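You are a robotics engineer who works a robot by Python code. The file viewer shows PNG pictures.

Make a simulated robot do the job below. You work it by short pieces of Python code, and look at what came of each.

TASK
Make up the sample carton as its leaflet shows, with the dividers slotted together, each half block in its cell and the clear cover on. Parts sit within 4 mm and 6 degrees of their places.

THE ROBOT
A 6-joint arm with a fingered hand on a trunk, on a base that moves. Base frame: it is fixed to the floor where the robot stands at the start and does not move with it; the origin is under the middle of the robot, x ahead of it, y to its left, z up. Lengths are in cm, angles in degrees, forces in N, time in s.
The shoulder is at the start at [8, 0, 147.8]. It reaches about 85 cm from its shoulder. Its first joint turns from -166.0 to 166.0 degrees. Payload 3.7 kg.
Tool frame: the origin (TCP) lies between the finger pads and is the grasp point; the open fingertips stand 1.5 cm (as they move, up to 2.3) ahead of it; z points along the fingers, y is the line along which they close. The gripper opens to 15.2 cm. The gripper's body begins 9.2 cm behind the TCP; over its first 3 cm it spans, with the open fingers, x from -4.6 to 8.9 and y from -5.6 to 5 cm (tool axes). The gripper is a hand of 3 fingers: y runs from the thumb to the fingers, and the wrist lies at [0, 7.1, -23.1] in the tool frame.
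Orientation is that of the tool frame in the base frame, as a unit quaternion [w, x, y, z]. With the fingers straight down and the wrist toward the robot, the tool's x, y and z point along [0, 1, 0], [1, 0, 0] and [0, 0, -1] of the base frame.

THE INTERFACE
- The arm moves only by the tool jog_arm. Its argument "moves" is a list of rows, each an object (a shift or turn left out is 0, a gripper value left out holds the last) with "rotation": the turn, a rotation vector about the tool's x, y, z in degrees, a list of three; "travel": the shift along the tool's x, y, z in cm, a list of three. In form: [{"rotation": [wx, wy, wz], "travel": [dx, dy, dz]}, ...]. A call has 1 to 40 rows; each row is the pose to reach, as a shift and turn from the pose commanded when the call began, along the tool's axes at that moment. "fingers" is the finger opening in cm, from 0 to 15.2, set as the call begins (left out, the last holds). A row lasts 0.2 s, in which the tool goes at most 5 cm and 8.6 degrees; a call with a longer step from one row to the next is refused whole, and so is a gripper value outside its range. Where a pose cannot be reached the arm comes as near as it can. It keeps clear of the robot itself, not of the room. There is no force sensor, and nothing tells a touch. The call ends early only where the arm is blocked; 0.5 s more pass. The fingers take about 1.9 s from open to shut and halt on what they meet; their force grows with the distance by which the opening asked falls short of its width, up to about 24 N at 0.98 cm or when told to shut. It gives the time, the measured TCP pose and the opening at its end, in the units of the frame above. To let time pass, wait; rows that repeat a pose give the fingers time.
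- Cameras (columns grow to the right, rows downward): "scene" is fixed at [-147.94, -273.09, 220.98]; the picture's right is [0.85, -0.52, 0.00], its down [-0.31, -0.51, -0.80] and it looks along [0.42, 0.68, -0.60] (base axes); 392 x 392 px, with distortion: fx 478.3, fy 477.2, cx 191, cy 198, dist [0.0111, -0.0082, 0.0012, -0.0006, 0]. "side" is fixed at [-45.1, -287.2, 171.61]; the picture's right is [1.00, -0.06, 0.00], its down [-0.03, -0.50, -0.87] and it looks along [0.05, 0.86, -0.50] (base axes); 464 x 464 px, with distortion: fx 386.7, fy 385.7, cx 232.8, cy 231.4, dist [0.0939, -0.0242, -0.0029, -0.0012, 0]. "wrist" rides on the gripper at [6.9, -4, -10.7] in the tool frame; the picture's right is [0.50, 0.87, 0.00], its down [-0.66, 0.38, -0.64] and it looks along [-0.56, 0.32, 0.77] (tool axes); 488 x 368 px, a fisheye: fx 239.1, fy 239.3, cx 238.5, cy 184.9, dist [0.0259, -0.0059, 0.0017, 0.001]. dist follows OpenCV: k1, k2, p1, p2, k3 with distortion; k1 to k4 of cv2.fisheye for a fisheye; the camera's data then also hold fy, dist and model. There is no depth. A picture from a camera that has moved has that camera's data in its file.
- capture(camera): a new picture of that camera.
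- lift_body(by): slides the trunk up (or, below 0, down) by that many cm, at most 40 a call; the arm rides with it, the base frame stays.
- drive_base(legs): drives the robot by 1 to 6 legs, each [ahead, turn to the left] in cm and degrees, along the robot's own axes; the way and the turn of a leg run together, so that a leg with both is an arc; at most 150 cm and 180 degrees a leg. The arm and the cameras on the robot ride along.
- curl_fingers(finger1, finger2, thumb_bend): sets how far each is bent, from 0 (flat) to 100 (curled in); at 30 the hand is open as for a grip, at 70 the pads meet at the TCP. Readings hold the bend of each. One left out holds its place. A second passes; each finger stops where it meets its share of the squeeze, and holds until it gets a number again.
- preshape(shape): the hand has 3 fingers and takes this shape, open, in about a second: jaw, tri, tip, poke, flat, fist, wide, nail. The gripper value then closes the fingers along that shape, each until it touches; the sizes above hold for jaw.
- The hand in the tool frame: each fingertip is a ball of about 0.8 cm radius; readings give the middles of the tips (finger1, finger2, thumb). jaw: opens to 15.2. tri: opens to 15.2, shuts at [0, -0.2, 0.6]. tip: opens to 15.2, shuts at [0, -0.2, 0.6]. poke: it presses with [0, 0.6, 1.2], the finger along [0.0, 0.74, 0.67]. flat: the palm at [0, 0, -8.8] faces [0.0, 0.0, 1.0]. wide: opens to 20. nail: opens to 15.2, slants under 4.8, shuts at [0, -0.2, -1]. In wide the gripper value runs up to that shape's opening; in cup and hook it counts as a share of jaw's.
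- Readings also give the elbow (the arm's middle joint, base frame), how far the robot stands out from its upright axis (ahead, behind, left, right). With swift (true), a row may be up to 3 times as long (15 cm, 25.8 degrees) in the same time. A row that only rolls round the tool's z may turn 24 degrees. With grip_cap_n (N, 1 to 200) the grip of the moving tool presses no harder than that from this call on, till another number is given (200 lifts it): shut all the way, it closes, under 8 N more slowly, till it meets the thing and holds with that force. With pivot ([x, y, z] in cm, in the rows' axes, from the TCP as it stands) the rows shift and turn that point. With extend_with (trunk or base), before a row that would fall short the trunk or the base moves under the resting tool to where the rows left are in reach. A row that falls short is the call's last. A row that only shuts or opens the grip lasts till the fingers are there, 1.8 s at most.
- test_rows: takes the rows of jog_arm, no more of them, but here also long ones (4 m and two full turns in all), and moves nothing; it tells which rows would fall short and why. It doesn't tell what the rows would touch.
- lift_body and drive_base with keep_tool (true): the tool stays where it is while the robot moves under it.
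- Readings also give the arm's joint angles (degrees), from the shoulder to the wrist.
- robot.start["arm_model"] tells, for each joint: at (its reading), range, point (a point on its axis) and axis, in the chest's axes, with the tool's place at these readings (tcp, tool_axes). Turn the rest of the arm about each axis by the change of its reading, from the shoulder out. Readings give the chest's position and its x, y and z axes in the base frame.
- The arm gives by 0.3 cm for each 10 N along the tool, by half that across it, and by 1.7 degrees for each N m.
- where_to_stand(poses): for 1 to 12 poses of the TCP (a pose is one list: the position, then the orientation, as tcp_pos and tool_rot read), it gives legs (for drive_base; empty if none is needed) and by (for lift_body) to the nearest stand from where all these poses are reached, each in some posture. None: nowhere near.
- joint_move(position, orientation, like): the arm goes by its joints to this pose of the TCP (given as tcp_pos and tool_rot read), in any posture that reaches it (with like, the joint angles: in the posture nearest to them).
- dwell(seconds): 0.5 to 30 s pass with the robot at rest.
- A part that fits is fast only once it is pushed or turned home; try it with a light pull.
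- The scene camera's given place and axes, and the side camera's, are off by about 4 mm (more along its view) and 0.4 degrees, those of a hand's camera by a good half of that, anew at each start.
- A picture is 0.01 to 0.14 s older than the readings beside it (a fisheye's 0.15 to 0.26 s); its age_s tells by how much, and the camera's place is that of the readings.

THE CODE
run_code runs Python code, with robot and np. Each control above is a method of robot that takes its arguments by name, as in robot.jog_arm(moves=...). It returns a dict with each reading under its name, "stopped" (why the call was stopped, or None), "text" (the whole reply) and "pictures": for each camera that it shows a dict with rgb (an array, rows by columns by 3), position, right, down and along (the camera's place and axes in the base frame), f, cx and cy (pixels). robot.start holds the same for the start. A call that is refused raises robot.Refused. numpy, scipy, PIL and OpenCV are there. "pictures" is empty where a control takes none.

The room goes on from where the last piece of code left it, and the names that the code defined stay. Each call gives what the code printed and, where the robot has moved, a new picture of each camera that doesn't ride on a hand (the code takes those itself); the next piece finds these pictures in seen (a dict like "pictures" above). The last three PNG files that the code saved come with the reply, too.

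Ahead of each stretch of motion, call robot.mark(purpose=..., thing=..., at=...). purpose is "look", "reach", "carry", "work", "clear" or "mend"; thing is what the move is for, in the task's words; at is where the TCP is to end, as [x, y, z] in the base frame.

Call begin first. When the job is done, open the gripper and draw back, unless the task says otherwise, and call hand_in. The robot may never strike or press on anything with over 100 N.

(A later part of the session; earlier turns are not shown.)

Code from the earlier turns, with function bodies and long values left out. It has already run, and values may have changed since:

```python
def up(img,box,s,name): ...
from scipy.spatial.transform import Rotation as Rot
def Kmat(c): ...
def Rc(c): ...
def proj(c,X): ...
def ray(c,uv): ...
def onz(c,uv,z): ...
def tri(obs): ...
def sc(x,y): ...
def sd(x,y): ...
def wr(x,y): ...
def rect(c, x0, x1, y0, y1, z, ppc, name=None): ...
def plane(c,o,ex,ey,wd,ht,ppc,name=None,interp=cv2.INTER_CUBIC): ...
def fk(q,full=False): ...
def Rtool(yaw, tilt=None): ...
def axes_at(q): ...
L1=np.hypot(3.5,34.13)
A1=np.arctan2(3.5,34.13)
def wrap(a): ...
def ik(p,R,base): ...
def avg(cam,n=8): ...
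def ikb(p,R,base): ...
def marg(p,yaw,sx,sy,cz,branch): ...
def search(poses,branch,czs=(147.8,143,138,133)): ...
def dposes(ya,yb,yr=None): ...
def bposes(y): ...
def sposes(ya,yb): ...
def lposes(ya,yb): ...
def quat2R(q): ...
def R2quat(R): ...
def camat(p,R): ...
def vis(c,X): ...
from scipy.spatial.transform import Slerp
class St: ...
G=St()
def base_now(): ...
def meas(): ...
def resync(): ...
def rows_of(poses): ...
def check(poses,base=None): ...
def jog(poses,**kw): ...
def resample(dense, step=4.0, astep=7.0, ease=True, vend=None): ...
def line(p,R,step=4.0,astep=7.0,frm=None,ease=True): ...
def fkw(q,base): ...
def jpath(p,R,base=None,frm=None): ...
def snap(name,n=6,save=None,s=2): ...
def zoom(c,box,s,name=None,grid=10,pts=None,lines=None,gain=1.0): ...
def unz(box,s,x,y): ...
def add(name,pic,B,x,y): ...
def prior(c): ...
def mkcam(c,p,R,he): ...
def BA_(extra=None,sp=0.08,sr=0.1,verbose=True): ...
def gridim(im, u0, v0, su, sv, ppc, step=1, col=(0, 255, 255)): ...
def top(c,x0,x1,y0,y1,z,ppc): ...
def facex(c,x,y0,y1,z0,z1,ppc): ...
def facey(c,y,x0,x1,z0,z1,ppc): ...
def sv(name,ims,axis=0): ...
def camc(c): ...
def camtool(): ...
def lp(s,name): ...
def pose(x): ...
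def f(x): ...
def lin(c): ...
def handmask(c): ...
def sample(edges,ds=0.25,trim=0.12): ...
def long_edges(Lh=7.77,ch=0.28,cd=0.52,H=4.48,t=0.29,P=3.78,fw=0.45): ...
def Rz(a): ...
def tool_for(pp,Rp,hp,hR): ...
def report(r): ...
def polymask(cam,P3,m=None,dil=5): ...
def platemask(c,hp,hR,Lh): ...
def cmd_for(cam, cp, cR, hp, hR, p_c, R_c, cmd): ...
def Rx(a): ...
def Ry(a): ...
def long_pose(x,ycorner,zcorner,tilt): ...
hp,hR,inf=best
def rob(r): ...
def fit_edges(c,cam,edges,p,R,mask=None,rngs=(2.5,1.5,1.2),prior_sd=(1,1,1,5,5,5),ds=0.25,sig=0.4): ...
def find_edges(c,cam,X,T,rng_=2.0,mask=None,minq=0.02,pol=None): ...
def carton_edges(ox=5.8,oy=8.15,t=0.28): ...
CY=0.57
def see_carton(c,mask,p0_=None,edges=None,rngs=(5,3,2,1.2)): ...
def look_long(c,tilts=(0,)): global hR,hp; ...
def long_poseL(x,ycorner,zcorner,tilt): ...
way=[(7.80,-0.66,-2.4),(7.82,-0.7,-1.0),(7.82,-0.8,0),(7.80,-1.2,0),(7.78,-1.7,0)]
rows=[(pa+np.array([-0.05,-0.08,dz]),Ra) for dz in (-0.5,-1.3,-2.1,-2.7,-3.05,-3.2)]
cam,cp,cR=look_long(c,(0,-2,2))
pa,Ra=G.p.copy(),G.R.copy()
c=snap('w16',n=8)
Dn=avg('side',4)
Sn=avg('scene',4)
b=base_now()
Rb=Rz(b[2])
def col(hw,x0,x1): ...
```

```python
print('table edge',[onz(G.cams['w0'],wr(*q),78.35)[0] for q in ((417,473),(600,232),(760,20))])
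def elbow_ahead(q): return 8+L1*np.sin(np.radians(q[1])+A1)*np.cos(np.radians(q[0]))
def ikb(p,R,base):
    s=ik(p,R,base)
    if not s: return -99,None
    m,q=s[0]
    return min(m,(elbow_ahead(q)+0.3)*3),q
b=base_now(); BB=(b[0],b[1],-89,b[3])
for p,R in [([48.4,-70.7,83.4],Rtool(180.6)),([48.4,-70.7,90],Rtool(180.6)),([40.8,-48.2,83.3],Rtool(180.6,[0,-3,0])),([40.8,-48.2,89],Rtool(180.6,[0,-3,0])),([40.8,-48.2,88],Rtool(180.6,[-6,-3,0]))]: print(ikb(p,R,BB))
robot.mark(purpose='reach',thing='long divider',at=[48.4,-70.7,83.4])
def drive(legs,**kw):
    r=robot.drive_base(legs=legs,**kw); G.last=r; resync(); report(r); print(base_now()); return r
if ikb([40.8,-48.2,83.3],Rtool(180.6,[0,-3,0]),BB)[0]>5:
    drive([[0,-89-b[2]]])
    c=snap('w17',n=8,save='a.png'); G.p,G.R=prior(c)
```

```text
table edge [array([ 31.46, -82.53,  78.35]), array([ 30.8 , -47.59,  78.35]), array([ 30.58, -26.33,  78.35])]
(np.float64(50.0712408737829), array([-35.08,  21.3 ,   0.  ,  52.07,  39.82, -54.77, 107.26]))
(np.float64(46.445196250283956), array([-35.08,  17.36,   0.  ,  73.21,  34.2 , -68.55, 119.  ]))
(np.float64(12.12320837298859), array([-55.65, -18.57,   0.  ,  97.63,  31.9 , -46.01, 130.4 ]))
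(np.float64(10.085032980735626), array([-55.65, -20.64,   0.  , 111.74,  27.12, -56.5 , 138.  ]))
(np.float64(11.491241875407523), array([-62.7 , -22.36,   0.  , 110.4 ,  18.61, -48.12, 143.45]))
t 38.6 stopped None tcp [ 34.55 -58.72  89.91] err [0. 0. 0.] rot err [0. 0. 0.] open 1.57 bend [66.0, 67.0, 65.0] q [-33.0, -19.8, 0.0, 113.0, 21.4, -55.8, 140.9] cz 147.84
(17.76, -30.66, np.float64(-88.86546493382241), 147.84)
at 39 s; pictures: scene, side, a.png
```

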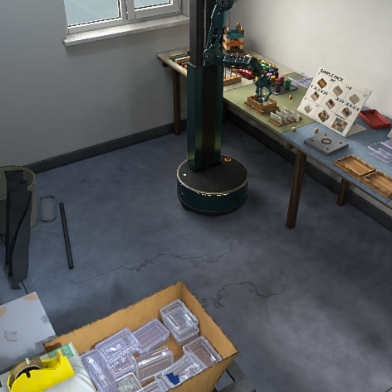

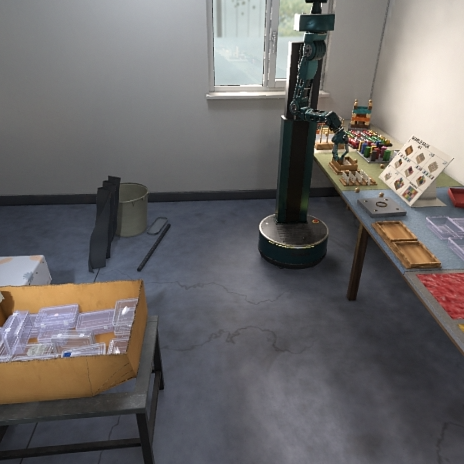

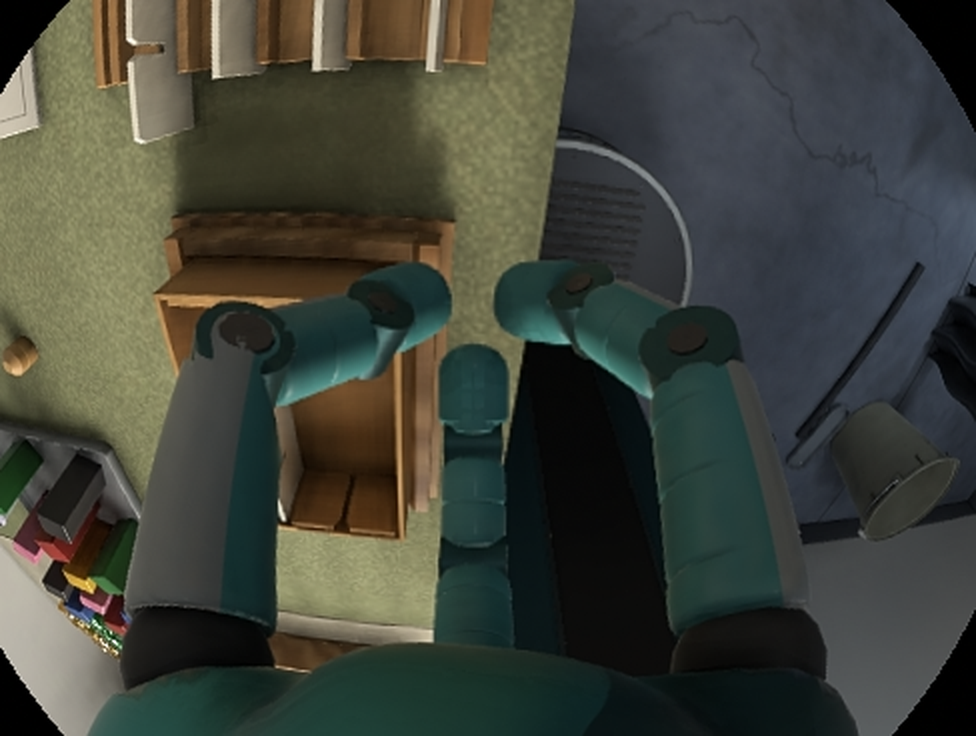

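```python
def bez(ctrl,Ra,Rb_,n=41,rs=(0,1)):
    ctrl=np.array(ctrl,float); from scipy.special import comb
    k=len(ctrl)-1; sl=Slerp([0,1],Rot.from_matrix([Ra,Rb_])); out=[]
    for t in np.linspace(0,1,n):
        p=sum(comb(k,i)*t**i*(1-t)**(k-i)*ctrl[i] for i in range(k+1)); u=np.clip((t-rs[0])/(rs[1]-rs[0]),0,1)
        out.append((p,sl(u).as_matrix()))
    return out
Rg=Rtool(180.75); pg=np.array([48.72,-70.72,83.5])+0.36*Rg[:,1]
ph=pg+[0,0,2.8]
rows=resample(bez([G.p,(G.p+ph)/2+[0,0,2],ph+[0,0,3],ph],G.R,Rg,rs=(0,0.8)),step=3.0); print(len(rows),check(rows))
jog(rows,fingers=2.6)
c=snap('w18',n=8); cam=camc(c)
p,R,inf=fit_edges(c,cam,long_edges(),[48.72,-70.7,83.63],Rg,handmask(c),rngs=(4,2,1.2),prior_sd=(0.3,0.3,0.15,0.3,2,0.5))
print(p,np.degrees(Rot.from_matrix(R@Rtool(180).T).as_rotvec()),inf['mad'],'rel',cam['Rt'].T@(p-cam['p']))
zoom(cam,(130,0,420,300),4,'a.png',lines=inf['lines']);
```

```text
8 7.89048017271213
t 40.6 stopped None tcp [ 48.47 -70.91  86.2 ] err [ 0.11 -0.19 -0.1 ] rot err [0.32 0.16 0.06] open 2.68 bend [63.0, 63.0, 63.0] q [-35.1, 19.7, 0.0, 61.4, 36.7, -61.0, 113.1] cz 147.84
[ 48.93 -70.83  83.26] [-0.16  3.89  0.54] 0.09782143709436869 rel [ 0.08 -0.38  2.92]
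at 41 s; pictures: scene, side, a.png
```

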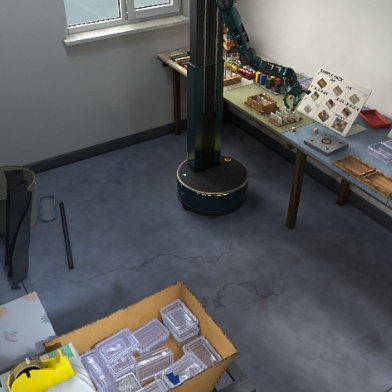

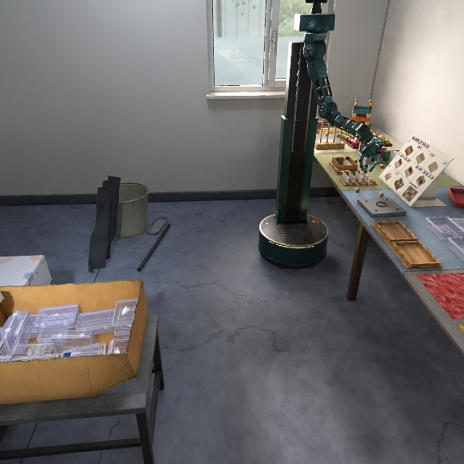

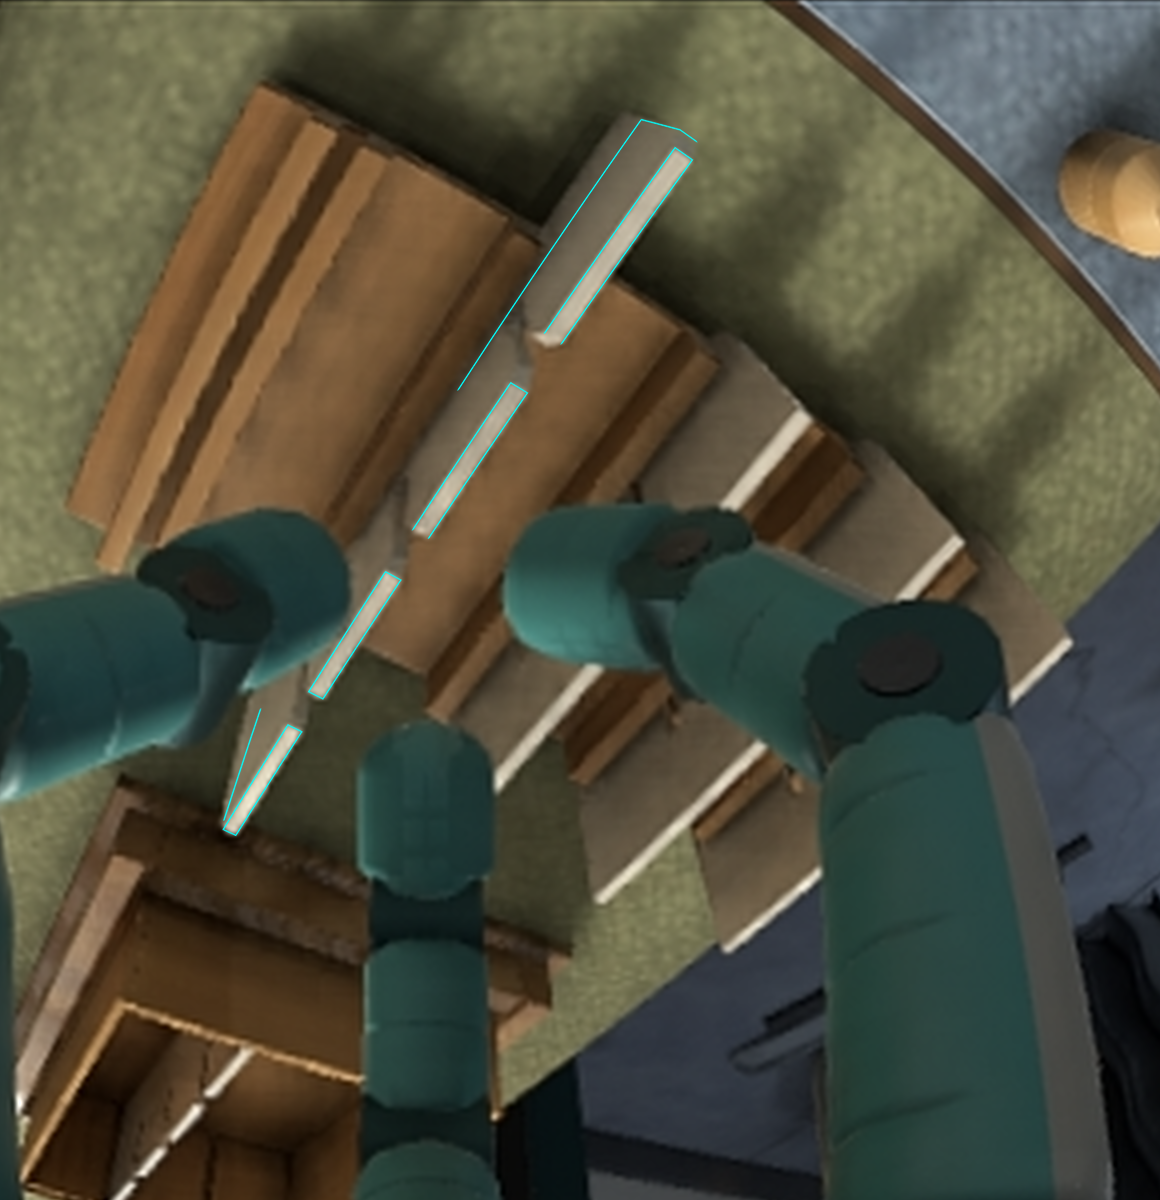

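```python
def top_only(E): return E[:14]
for k,x0 in (('w4',52.73),('w5',52.73),('w6',52.73),('w4',48.72),('w5',48.72),('w6',48.72),('w18',48.8)):
    cc=G.pics[k]; cm=camc(cc)
    for z0 in (83.6,):
        p,R,inf=fit_edges(cc,cm,top_only(long_edges()),[x0,-70.7,z0],Rg,handmask(cc),rngs=(4,2,1.2),prior_sd=(0.5,0.5,0.5,0.1,0.1,0.5))
        print(k,p,np.degrees(Rot.from_matrix(R@Rtool(180).T).as_rotvec()),round(inf['mad'],2),inf['sd'][:3],'rel',cm['Rt'].T@(p-cm['p']),cm['p'],cc['tcp'],cc['cmd'][0])
```

```text
w4 [ 52.82 -70.66  83.84] [-0.    0.    0.48] 0.12 [0.01 0.02 0.05] rel [ 1.22 -2.24 12.19] [ 50.56 -69.42  96.03] [ 50.54 -69.49  96.13] [ 50.5 -69.5  96. ]
w5 [ 52.76 -70.74  83.74] [0.05 0.   0.51] 0.12 [0.01 0.01 0.03] rel [ 0.33 -0.31  2.66] [ 52.46 -70.41  86.4 ] [ 52.45 -70.52  86.49] [ 52.42 -70.63  86.55]
w6 [ 52.9  -70.75  83.76] [0.05 0.01 0.54] 0.13 [0.01 0.01 0.02] rel [ 0.38 -0.43 -0.46] [ 52.47 -70.37  83.3 ] [ 52.39 -70.43  83.31] [ 52.42 -70.63  83.35]
w4 [ 48.84 -70.7   83.86] [0.01 0.   0.52] 0.12 [0.01 0.02 0.05] rel [ 1.28  1.74 12.17] [ 50.56 -69.42  96.03] [ 50.54 -69.49  96.13] [ 50.5 -69.5  96. ]
w5 [ 48.78 -70.76  83.71] [-0.    0.01  0.59] 0.11 [0.02 0.01 0.03] rel [0.33 3.68 2.7 ] [ 52.46 -70.41  86.4 ] [ 52.45 -70.52  86.49] [ 52.42 -70.63  86.55]
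w6 [ 48.75 -70.78  83.74] [0.02 0.01 0.71] 0.14 [0.01 0.01 0.02] rel [ 0.38  3.73 -0.44] [ 52.47 -70.37  83.3 ] [ 52.39 -70.43  83.31] [ 52.42 -70.63  83.35]
w18 [ 48.92 -70.83  83.24] [0.01 0.   0.51] 0.09 [0.01 0.01 0.02] rel [ 0.08 -0.38  2.94] [ 48.55 -70.77  86.18] [ 48.47 -70.91  86.2 ] [ 48.36 -70.72  86.3 ]
at 41 s; pictures: none, as the robot has not moved
```

```python
import time
for i in range(3):
    cc=robot.capture(camera='wrist')['pictures']['wrist']; cc=dict(cc); cc['tcp'],cc['R']=meas(); cm=camc(cc)
    p,R,inf=fit_edges(cc,cm,top_only(long_edges()),[48.8,-70.7,83.5],Rg,handmask(cc),rngs=(4,2,1.2),prior_sd=(0.5,0.5,0.5,0.1,0.1,0.5))
    print(cc['age_s'],cc['position'],p,'rel',cm['Rt'].T@(p-cm['p']),inf['mad'])
    time.sleep(0.5)
print(G.pics['w18']['age_s'],G.pics['w18']['position'],G.last['text'])
```

```text
0.211 [ 52.73 -77.55  96.78] [ 48.92 -70.83  83.24] rel [ 0.08 -0.38  2.94] 0.09035631326531401
0.211 [ 52.73 -77.55  96.78] [ 48.92 -70.83  83.24] rel [ 0.07 -0.38  2.94] 0.0893025477733494
0.211 [ 52.73 -77.55  96.78] [ 48.92 -70.83  83.24] rel [ 0.08 -0.38  2.94] 0.08893380039568563
0.211 [ 52.73 -77.55  96.78] t: 40.6
tcp_pos: [48.47, -70.91, 86.2]
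tool_rot: [-0.001, 0.712, -0.702, -0.003]
opening: 2.68
shape: jaw
bend: [63.0, 63.0, 63.0]
fingertips: [[1.83, 1.07, 0.66], [-1.85, 1.06, 0.66], [-0.04, -2.1, 0.61]]
joint angles: [-35.1, 19.7, 0.0, 61.4, 36.7, -61.0, 113.1]
elbow: [26.6, -50.67, 116.88]
joints allow a turn about the tool's z of: [40.0, -60.0]
trunk travel left (down, up): [-83.9, 0.1]
robot x, y, heading: [17.65, -30.77, -88.9]
stands out: [50.4, 26.8, 36.8, 30.4]
chest position: [17.82, -30.71, 147.84]
chest axes: [[0.0197, -0.9998, -0.0003], [0.9998, 0.0197, -0.0003], [0.0004, -0.0003, 1.0]]
at 41 s; pictures: none, as the robot has not moved
```

```python
def settle(rows,n=1):
    # ease out: a short last step, so that the picture shows the hand at rest
    (pa,Ra),(pb,Rb_)=(rows[-2] if len(rows)>1 else (G.p,G.R)),rows[-1]
    sl=Slerp([0,1],Rot.from_matrix([Ra,Rb_]))
    return rows[:-1]+[(pa+(pb-pa)*0.85,sl(0.85).as_matrix())]+[rows[-1]]*(1+n)
pg=pg+[-0.05,0,0]
jog(line(pg,Rg,step=1.2))
jog([(pg,Rg)],fingers=0,grip_cap_n=15); print(G.last['fingertips'])
c=snap('w19',n=4)
hp,hR,inf=fit_edges(c,camtool(),long_edges(),[0.05,-0.4,-0.3],np.eye(3),handmask(c),rngs=(5,3,2,1.2)); print(hp,np.degrees(Rot.from_matrix(hR).as_rotvec()),inf['mad'],inf['per'])
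cc=camtool(); cc['rgb']=c['rgb']; zoom(cc,(160,15,345,265),4,'a.png',lines=inf['lines']);
```

```text
t 41.7 stopped None tcp [ 48.39 -70.79  83.43] err [ 0.08 -0.07 -0.07] rot err [ 0.08  0.08 -0.02] open 2.68 bend [63.0, 63.0, 63.0] q [-35.0, 21.6, 0.0, 51.7, 39.8, -54.9, 107.2] cz 147.84
t 43.2 stopped None tcp [ 48.35 -70.74  83.42] err [ 0.04 -0.02 -0.08] rot err [ 0.08  0.08 -0.02] open 0.38 bend [70.0, 70.0, 68.0] q [-35.0, 21.5, 0.0, 51.8, 39.8, -54.9, 107.2] cz 147.84
[[0.67, 0.43, 0.61], [-0.66, 0.38, 0.61], [0.01, -1.2, 0.63]]
[ 0.09 -0.45 -0.32] [-0.07 -0.18  0.29] 0.10728421506849001 [0.09, -0.12, 0.12, -0.11, 0.15, -0.08, 0.05, -0.16, -0.04, -0.09, 0.05, 0.17, -0.08, 0.12, 0.08, 0.06, -0.13, -0.04]
at 43 s; pictures: scene, side, a.png
```

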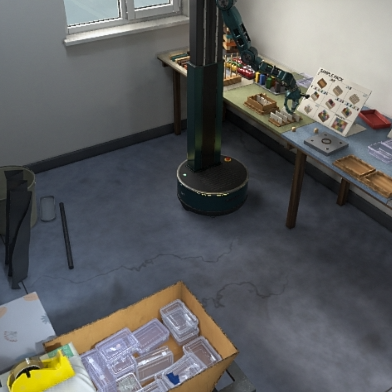

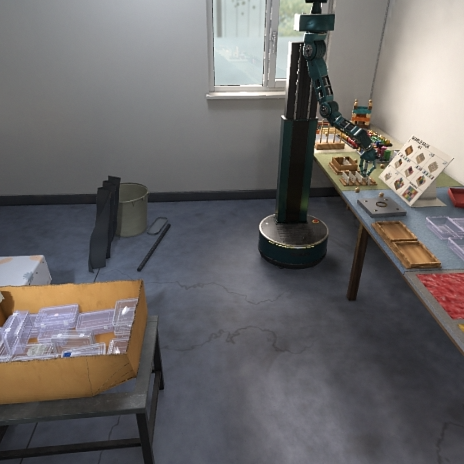

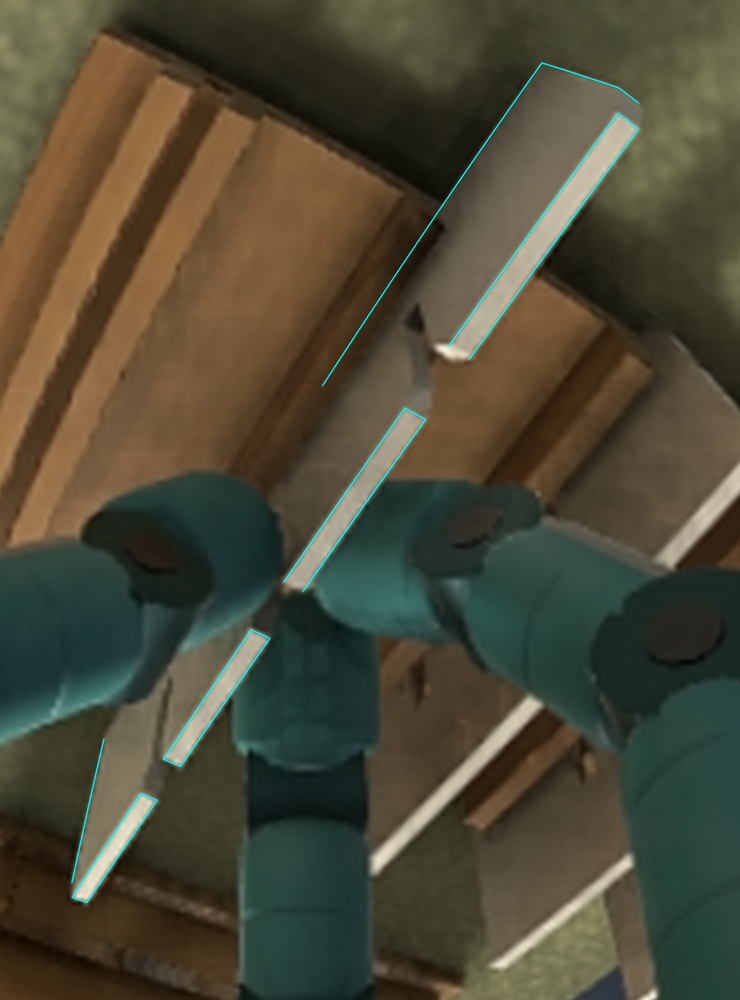

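```python
CP=np.array([43.05,-48.25,84.15])
hRe=Rot.from_rotvec(np.radians([-1.5,-0.3,0.3])).as_matrix()
pc,Rc_=long_poseL(-1.89,7.65,0.7,-3.0)
pt,Rt=tool_for(CP+Rz(CY)@pc,Rz(CY)@Rc_,hp,hRe); print(pt)
robot.mark(purpose='carry',thing='long divider',at=[float(pt[0]),float(pt[1]),83.6])
up1=G.p+[0,0,3.5]
dense=[(G.p+[0,0,z],G.R) for z in np.linspace(0,3.5,8)][:-1]+bez([up1,up1+[0,0,4.2],up1+[-1,3,3.8],pt+[1,-3,1.5],pt+[0,0,1.2],pt],G.R,Rt)
rows=settle(resample(dense,step=2.6)); print(len(rows),check(rows),np.array([r[0] for r in rows]))
print(robot.test_rows(moves=rows_of(rows))['text'][:60])
jog(rows); print(G.last['fingertips'])
c=snap('w20',n=8); cam,cp,cR=look_long(c,(0,)); zoom(c,(130,0,420,300),4,'a.png');
```

```text
[ 40.72 -48.08  89.4 ]
15 11.374298412834632 [[ 48.31 -70.72  84.73]
 [ 48.31 -70.72  87.19]
 [ 47.98 -69.73  89.3 ]
 [ 47.25 -67.55  90.12]
 [ 46.47 -65.24  90.45]
 [ 45.69 -62.91  90.61]
 [ 44.91 -60.58  90.68]
 [ 44.12 -58.25  90.7 ]
 [ 43.34 -55.91  90.67]
 [ 42.56 -53.58  90.59]
 [ 41.78 -51.25  90.44]
 [ 41.01 -48.95  90.09]
 [ 40.76 -48.21  89.5 ]
 [ 40.72 -48.08  89.4 ]
 [ 40.72 -48.08  89.4 ]]
every row is in reach
fingertips at the last pose, as now be
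t 46.5 stopped None tcp [ 40.67 -48.12  89.33] err [-0.05 -0.04 -0.07] rot err [ 0.22 -0.27  0.07] open 0.22 bend [71.0, 71.0, 69.0] q [-60.3, -21.1, 0.0, 113.1, 20.9, -55.2, 143.1] cz 147.84
[[0.61, 0.34, 0.62], [-0.66, 0.44, 0.44], [-0.01, -0.95, 0.61]]
in hand [ 0.09 -0.4  -0.41] [-0.86 -2.02  0.14] 0.11 0.15
carton [ 42.98 -48.2   84.13] [-0.01 -0.    0.52] 0.08 [0.05, -0.07, -0.03, 0.06, 0.0, -0.19, 0.11]
corners [array([-1.73, -7.69,  1.23]), array([-1.8 ,  7.85,  0.96])] top [-1.83  0.16  5.57] [-0.98 -0.85  0.27] tcp [-2.22  0.22  5.15]
at 47 s; pictures: scene, side, a.png
```

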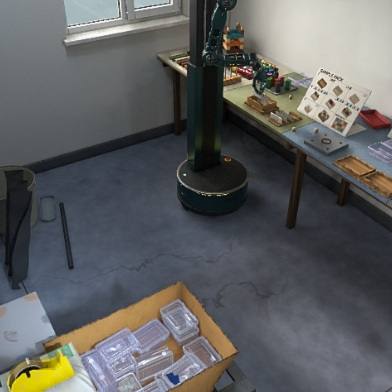

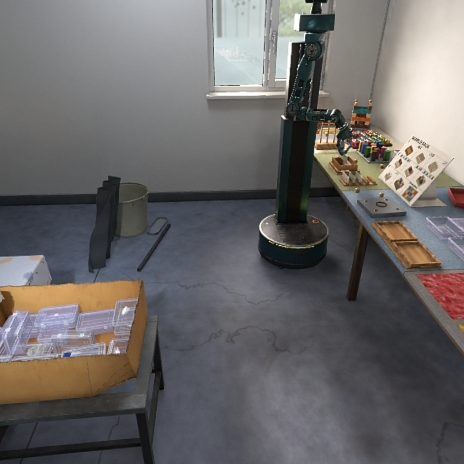

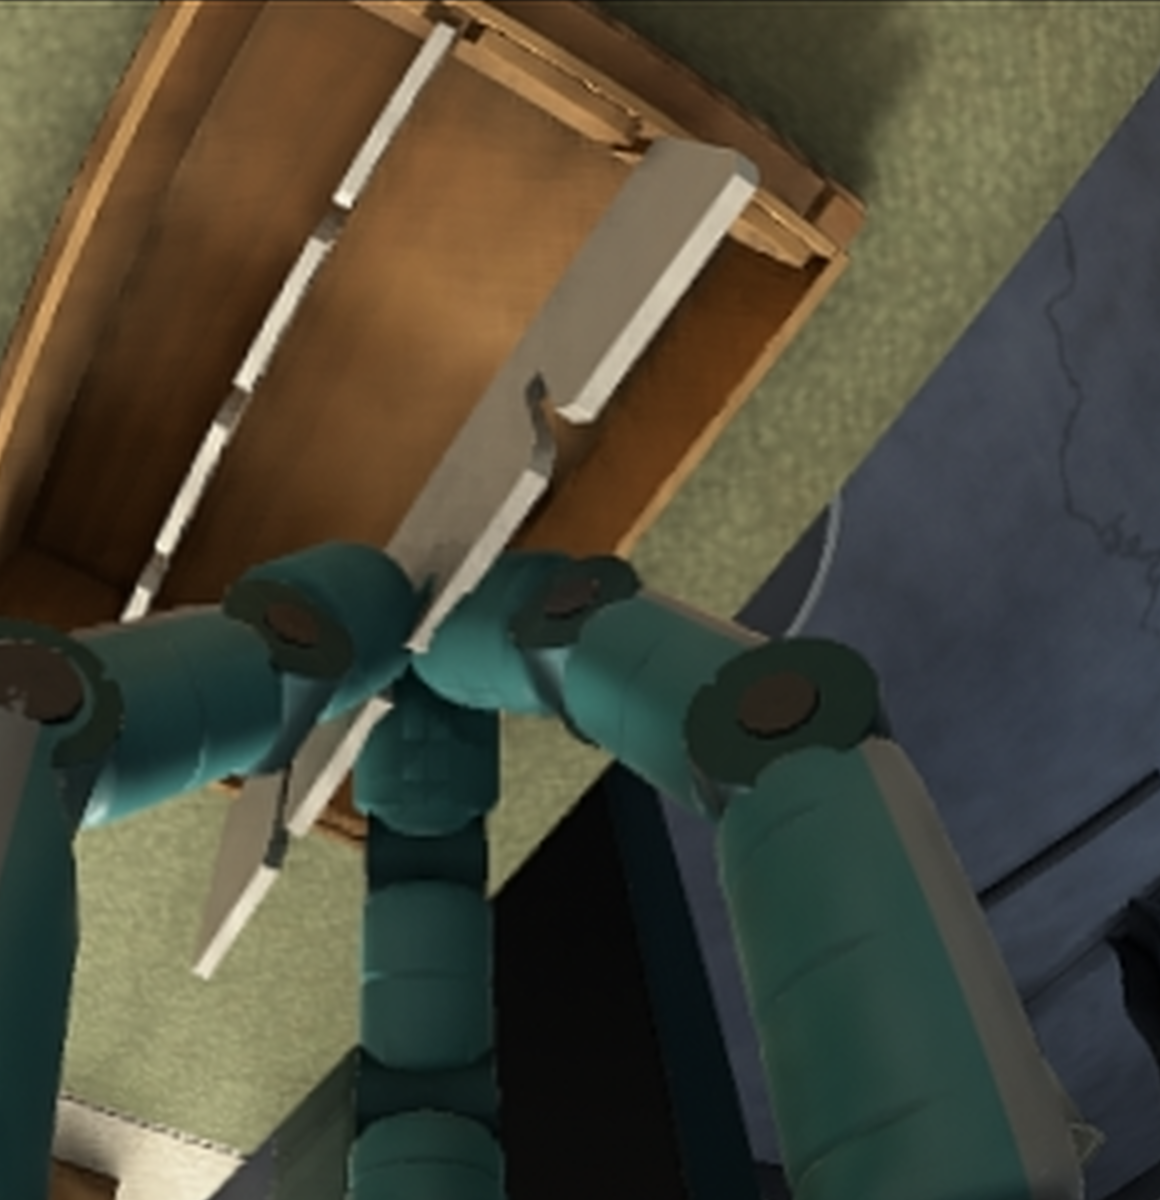

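```python
way=[(7.62,0.45,-3.0),(7.62,-0.1,-3.6),(7.66,-0.5,-3.6),(7.77,-0.58,-3.4),(7.79,-0.6,-3.2),(7.79,-0.6,-3.2)]
rows=[cmd_for(cam,cp,cR,hp,hR,*long_poseL(-1.89,*a),c['cmd']) for a in way]
jog(rows)
c=snap('w21',n=8); cam,cp,cR=look_long(c,(0,-2,2))
sv('a.png',[zoom(c,(160,180,240,260),8,gain=1.5),zoom(c,(270,0,350,80),8,gain=1.3)],1)
```

```text
t 47.8 stopped None tcp [ 40.69 -48.11  88.18] err [ 0.04 -0.14  0.04] rot err [ 0.08  0.09 -0.02] open 0.22 bend [71.0, 71.0, 69.0] q [-63.9, -21.0, 0.0, 110.8, 16.0, -51.7, 146.8] cz 147.84
in hand [ 0.09 -0.4  -0.4 ] [-0.9  -2.1   0.15] 0.12 0.15
carton [ 42.98 -48.22  84.09] [ 0.32 -0.    0.53] 0.12 [0.09, -0.06, -0.09, 0.02, -0.08, 0.03, 0.2]
corners [array([-1.94, -7.86,  0.45]), array([-1.93,  7.65, -0.54])] top [-1.91  0.18  4.43] [-3.63  0.37 -0.03] tcp [-2.3   0.22  4.02]
at 48 s; pictures: scene, side, a.png
```

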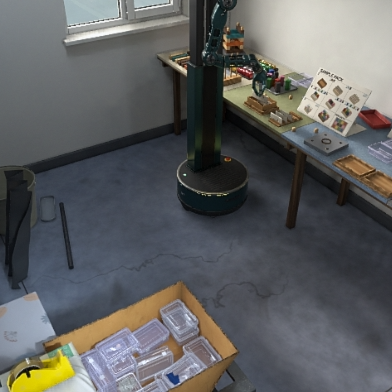

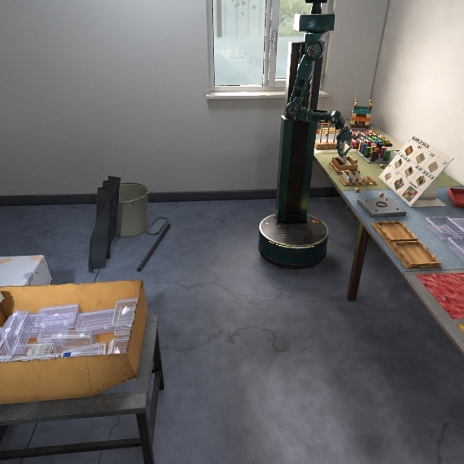

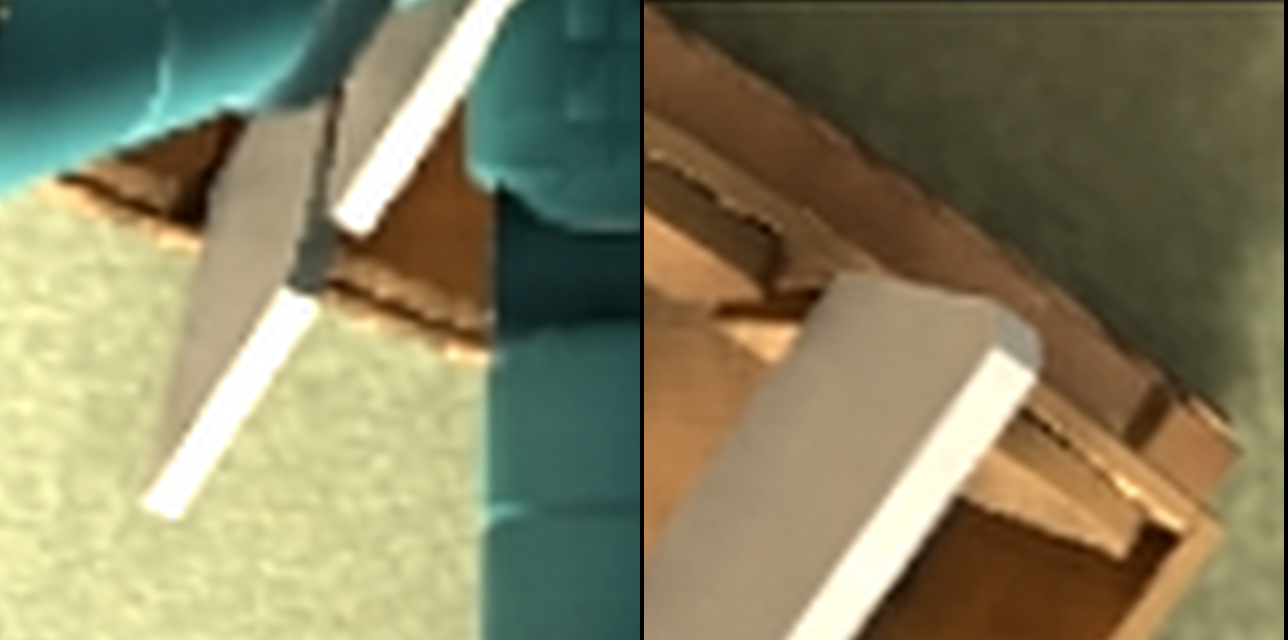

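```python
way=[(7.80,-0.55,-3.6),(7.84,-0.58,-3.2),(7.85,-0.65,-2.0),(7.85,-0.75,-0.7),(7.83,-0.95,0),(7.80,-1.5,0),(7.80,-1.6,0)]
rows=[cmd_for(cam,cp,cR,hp,hR,*long_poseL(-1.89,*a),c['cmd']) for a in way]
jog(rows)
c=snap('w22',n=6); cam,cp,cR=look_long(c,(0,-4,4)); zoom(c,(130,0,420,300),3,'a.png');
```

```text
t 49.4 stopped None tcp [ 40.71 -48.15  86.56] err [ 0.04 -0.07 -0.04] rot err [ 0.01  0.13 -0.01] open 0.22 bend [71.0, 71.0, 69.0] q [-59.2, -19.7, 0.0, 106.5, 23.2, -51.7, 140.4] cz 147.84
in hand [ 0.09 -0.4  -0.39] [-0.9  -2.18  0.26] 0.14 0.18
carton [ 43.06 -48.24  84.  ] [ 0.01 -0.    0.54] 0.11 [0.1, -0.1, 0.0, 0.03, 0.0, -0.03, -0.09]
corners [array([-1.92, -7.69, -1.56]), array([-1.88,  7.85, -1.47])] top [-1.9   0.06  2.96] [ 0.35 -0.   -0.16] tcp [-2.29  0.13  2.56]
at 49 s; pictures: scene, side, a.png
```

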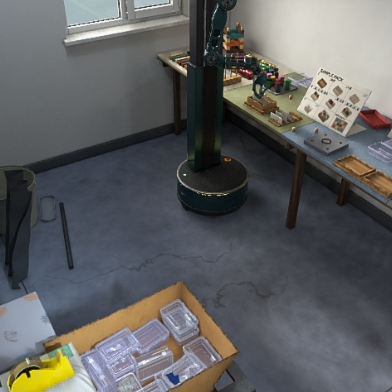

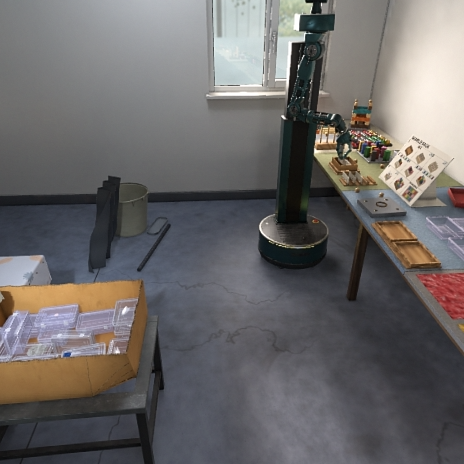

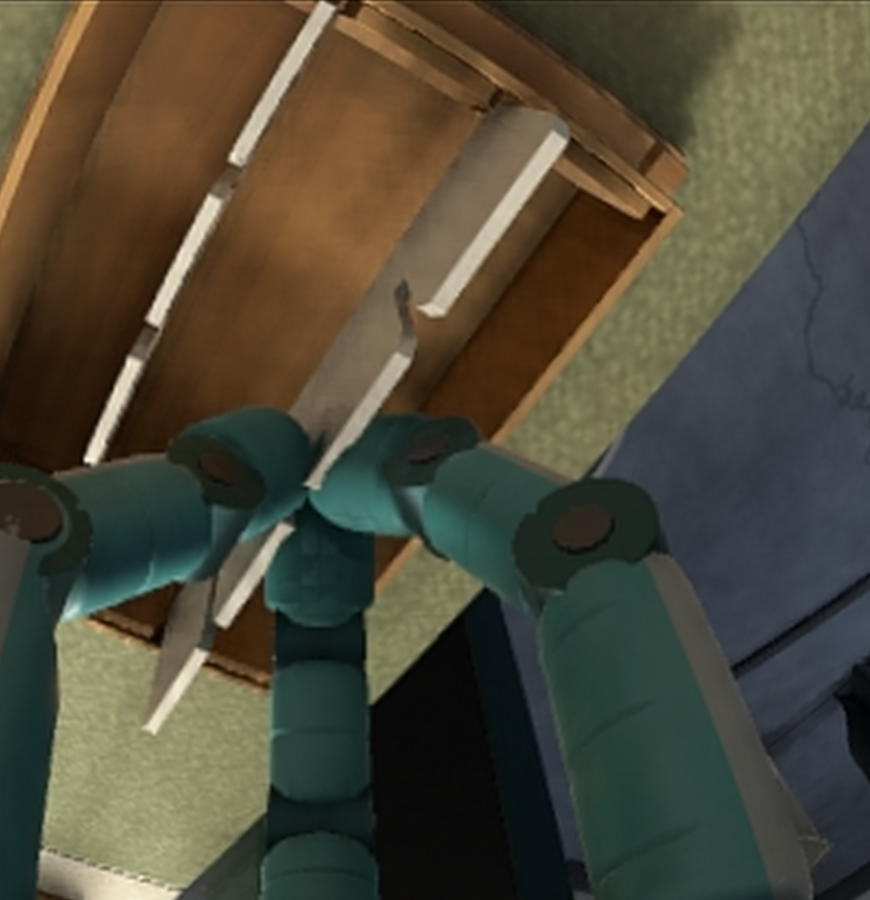

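```python
robot.mark(purpose='work',thing='long divider',at=[40.7,-48.15,83.4])
pa,Ra=G.p.copy(),G.R.copy()
rows=[(pa+np.array([0,-0.05,dz]),Ra) for dz in (-0.5,-1.3,-2.1,-2.7,-3.05,-3.2,-3.2)]
print(check(rows)); jog(rows)
c=snap('w23',n=6); cam,cp,cR=look_long(c,(0,)); zoom(c,(130,0,420,300),3,'a.png');
```

```text
12.129895748407428
t 50.9 stopped None tcp [ 40.81 -48.31  83.6 ] err [ 0.14 -0.18  0.2 ] rot err [-0.07  0.05 -0.01] open 0.22 bend [71.0, 71.0, 69.0] q [-59.3, -18.4, 0.0, 98.7, 25.4, -45.8, 136.9] cz 147.83
in hand [ 0.1  -0.41 -0.43] [-1.63 -1.91  0.03] 0.18 0.24
carton [ 43.04 -48.27  84.14] [-0.05 -0.01  0.57] 0.09 [0.07, -0.09, -0.04, 0.07, -0.02, 0.04, -0.09]
corners [array([-1.88, -7.73, -4.63]), array([-1.89,  7.81, -4.63])] top [-1.83  0.04 -0.15] [0.04 0.69 0.02] tcp [-2.24  0.13 -0.59]
at 51 s; pictures: scene, side, a.png
```

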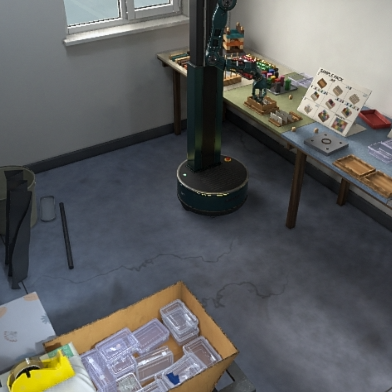

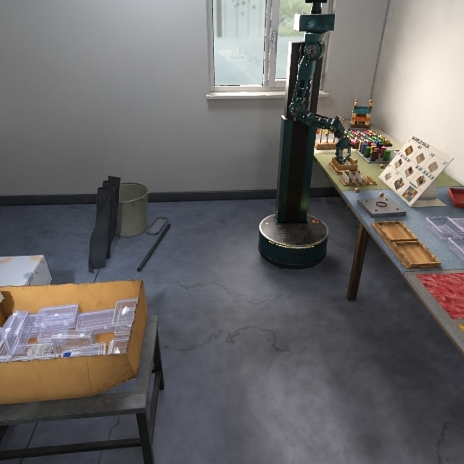

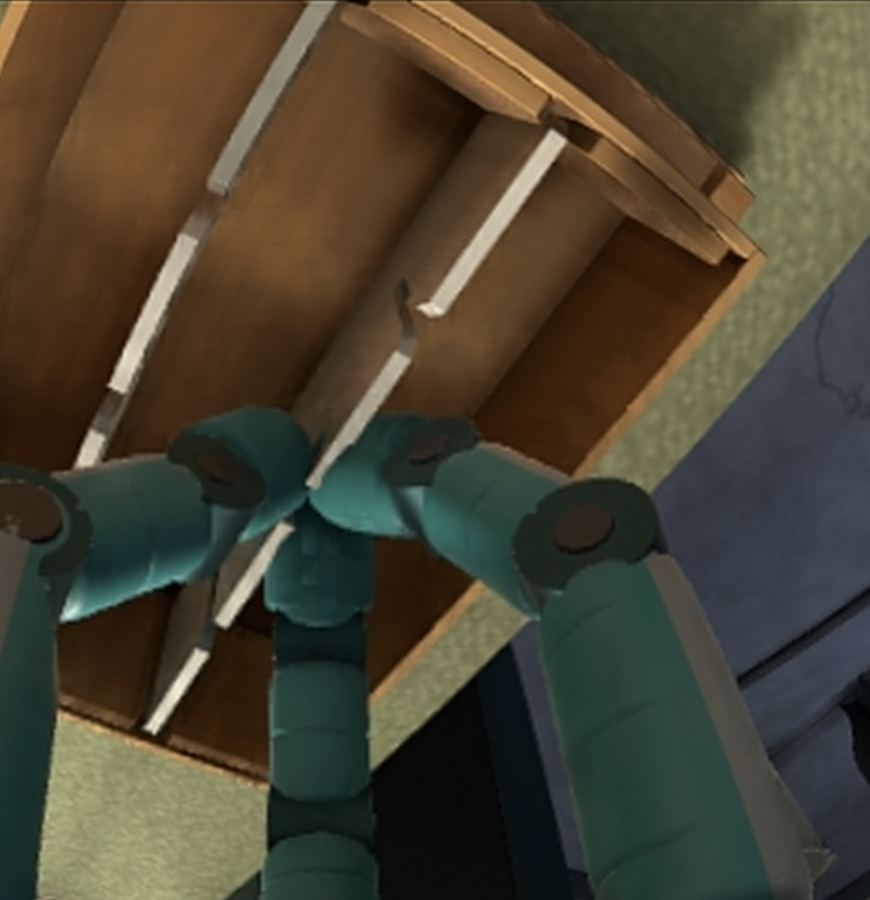

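```python
b=base_now(); BB=(b[0]+0.4,b[1]-19.5,b[2],b[3])
for p,y in [([44.4,-70.7,83.5],180.6),([36.4,-70.7,83.5],180.6),([36.4,-70.7,90],180.6),([43,-44.8,83.6],270.6),([43,-52.4,83.6],270.6),([43,-52.4,90.5],270.6)]: print(ikb(p,Rtool(y),BB))
robot.mark(purpose='clear',thing='long divider',at=[42,-49.5,90])
pa,Ra=G.p.copy(),G.R.copy(); sl=Slerp([0,1],Rot.from_matrix([Ra,Rtool(180.6)]))
jog([(pa+[-0.1,0,0.15],Ra),(pa+[-0.15,0,1.0],Ra),(pa+[-0.15,0,2.8],Ra),(pa+[0.5,-0.3,5.0],sl(0.4).as_matrix()),(pa+[1.8,-1.0,6.3],sl(0.8).as_matrix()),(pa+[2.6,-1.3,6.5],sl(1).as_matrix())],fingers=1.5)
c=snap('w24',n=6); zoom(c,(130,0,420,300),3,'a.png')
robot.mark(purpose='reach',thing='short divider',at=[44.4,-70.7,83.5])
drive([[19.5,0]])
c=snap('w25',n=8); G.p,G.R=prior(c); zoom(c,(130,0,420,300),4,'b.png');
```

```text
(np.float64(20.532409835631736), array([-55.62, -10.16,   0.  ,  92.3 ,  27.54, -50.68, 134.53]))
(np.float64(5.717868137353731), array([-40.44, -20.03,   0.  , 100.02,  35.45, -56.75, 117.27]))
(np.float64(3.0250757329752185), array([-40.44, -22.07,   0.  , 115.75,  31.5 , -68.19, 125.77]))
(np.float64(24.780055119336822), array([-103.23,   -5.56,    0.  ,   88.14,   40.15,  -75.47,   95.81]))
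(np.float64(24.776389895926513), array([-86.03,  -6.85,   0.  ,  89.42,  39.99, -86.49,  82.61]))
(np.float64(16.955363148311136), array([-86.03,  -8.37,   0.  , 106.02,  40.38, -98.04,  92.33]))
t 52.6 stopped None tcp [ 43.11 -49.54  89.78] err [-0.16 -0.11 -0.12] rot err [-0.16  0.16 -0.03] open 1.53 bend [66.0, 66.0, 66.0] q [-58.4, -14.5, 0.0, 110.2, 21.9, -61.9, 144.3] cz 147.87
t 54.6 stopped None tcp [ 43.54 -69.56  89.82] err [0. 0. 0.] rot err [0. 0. 0.] open 1.53 bend [66.0, 66.0, 66.0] q [-58.3, -14.5, 0.0, 110.1, 22.0, -61.8, 144.2] cz 147.71
(18.03, -50.9, np.float64(-88.81390956981329), 147.71)
at 55 s; pictures: scene, side, a.png, b.png
```

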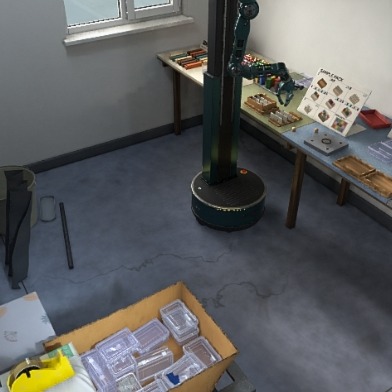

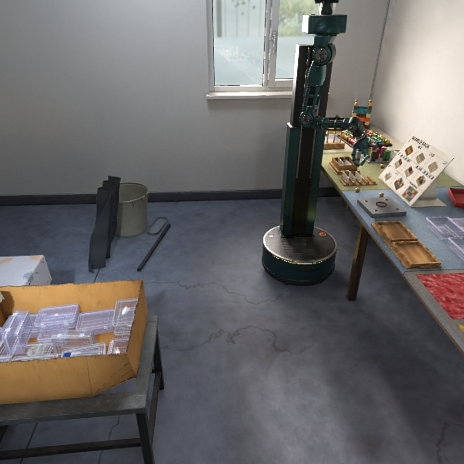

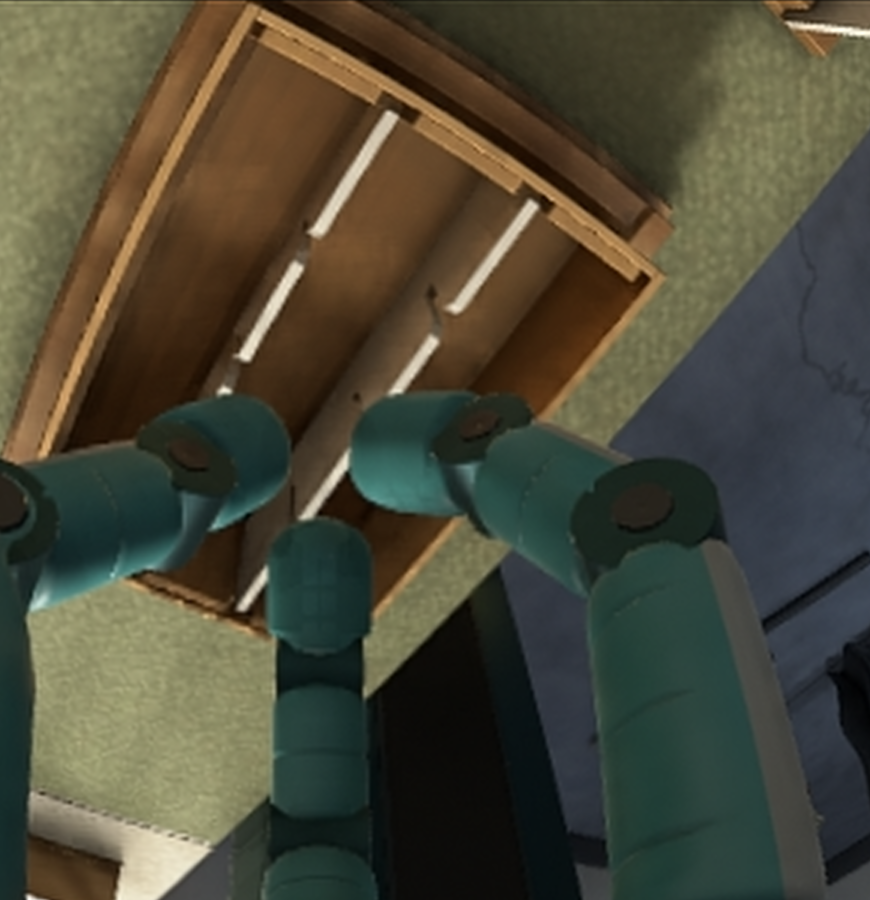

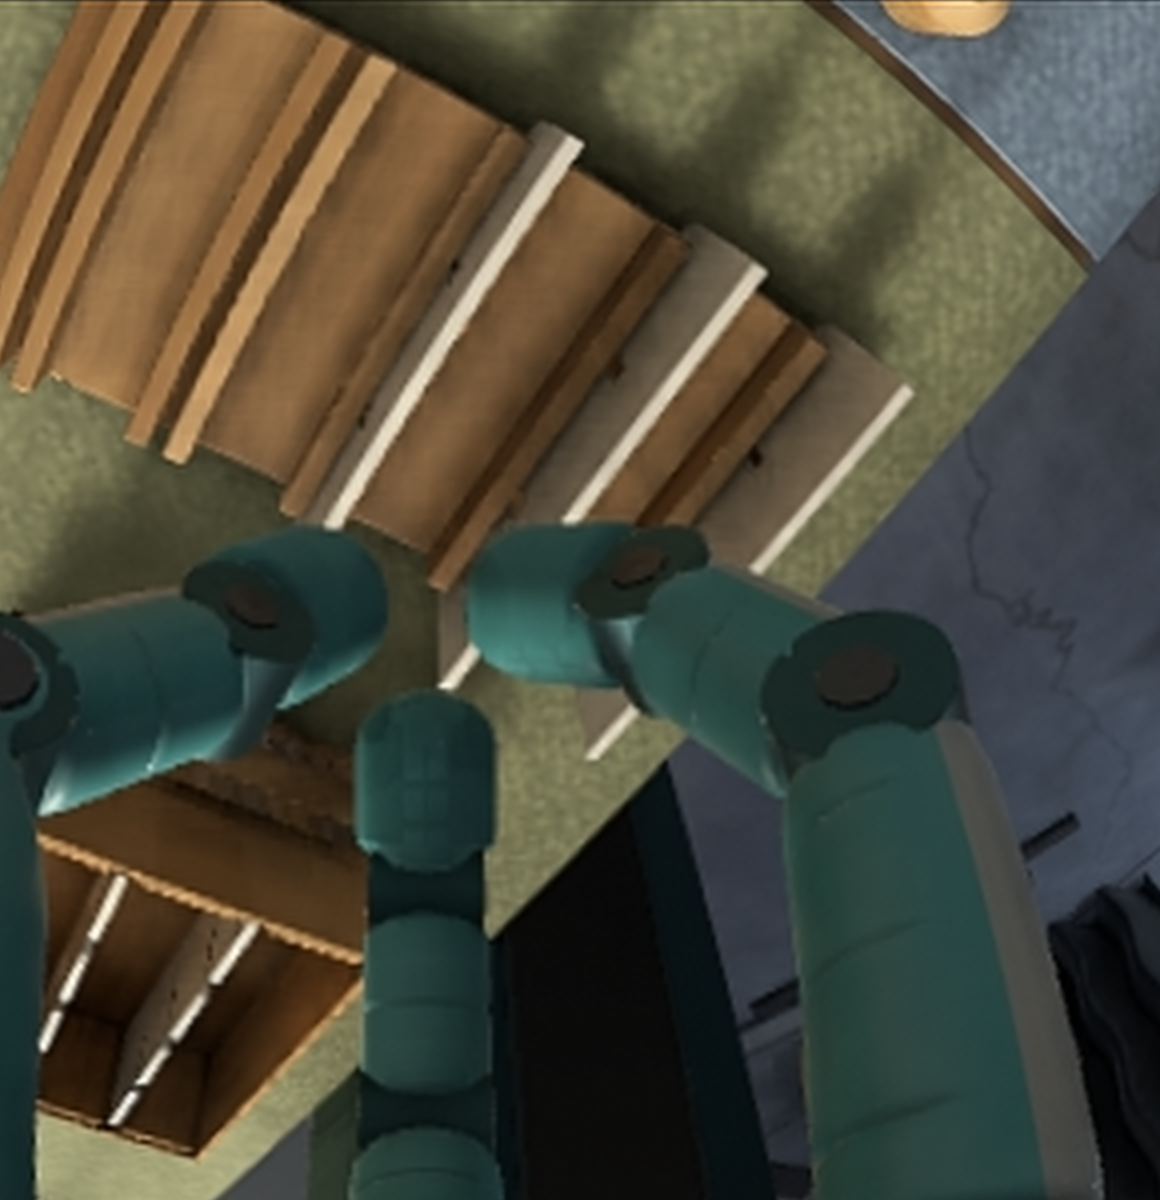

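```python
def short_edges(Lh=5.45,t=0.29,H=4.48,ch=0.28,cd=0.52,P=1.89,fw=0.45,full=True):
    h=t/2
    E=[((-Lh,-h,0),(Lh,-h,0),(0,1,0)),((-Lh,h,0),(Lh,h,0),(0,-1,0)),((Lh,-h,0),(Lh,h,0),(-1,0,0),3),((-Lh,-h,0),(-Lh,h,0),(1,0,0),3)]
    if full: E+=[((Lh,-h,0),(Lh,-h,H-cd),None,10),((-Lh,-h,0),(-Lh,-h,H-cd),None,10),((P+fw,-h,H),(Lh-ch,-h,H))]
    return E
def find_short(c,x0):
    cam=camc(c); best=None
    for dx in (0,-0.2,0.2):
      for dy in (0,-0.25,0.25):
        p,R,inf=fit_edges(c,cam,short_edges(full=False),[x0+dx,-70.8+dy,83.72],Rtool(180.6),handmask(c),rngs=(4,2,1.2),prior_sd=(0.5,0.5,0.03,0.1,0.1,0.7))
        s_=np.mean([abs(v) if v is not None else 0.3 for v in inf['per']])
        if best is None or s_<best[0]: best=(s_,p,R,inf)
    return best[1:]
c=G.pics['w25']
for k in ('w25','w6','w19','w5'):
  for x0 in (44.75,40.75,36.8):
    p,R,inf=find_short(G.pics[k],x0); print(k,p,np.degrees(Rot.from_matrix(R@Rtool(180).T).as_rotvec())[2].round(2),inf['per'])
```

```text
w25 [ 44.73 -70.66  83.72] 0.48 [0.12, -0.16, -0.02, 0.0]
w25 [ 40.76 -71.04  83.73] 0.56 [0.08, -0.08, 0.03, -0.12]
w25 [ 36.77 -70.52  83.72] 0.64 [0.03, -0.05, -0.0, None]
w6 [ 44.79 -70.81  83.75] 0.71 [0.11, -0.13, 0.11, -0.33]
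w6 [ 40.8  -70.84  83.73] 0.73 [0.1, -0.11, -0.01, -0.06]
w6 [ 36.81 -70.91  83.72] 0.88 [0.16, -0.16, -0.02, None]
w19 [ 44.76 -70.96  83.73] 0.55 [0.17, -0.16, -0.0, None]
w19 [ 40.8  -70.84  83.74] 0.55 [0.12, -0.1, 0.04, -0.15]
w19 [ 36.81 -70.87  83.73] 0.6 [0.09, -0.08, 0.03, -0.08]
w5 [ 44.82 -70.82  83.73] 0.65 [0.09, -0.12, 0.02, -0.06]
w5 [ 40.83 -70.84  83.71] 0.67 [0.12, -0.11, -0.07, 0.15]
w5 [ 36.88 -70.89  83.72] 0.71 [0.12, -0.11, 0.0, None]
at 55 s; pictures: none, as the robot has not moved
```

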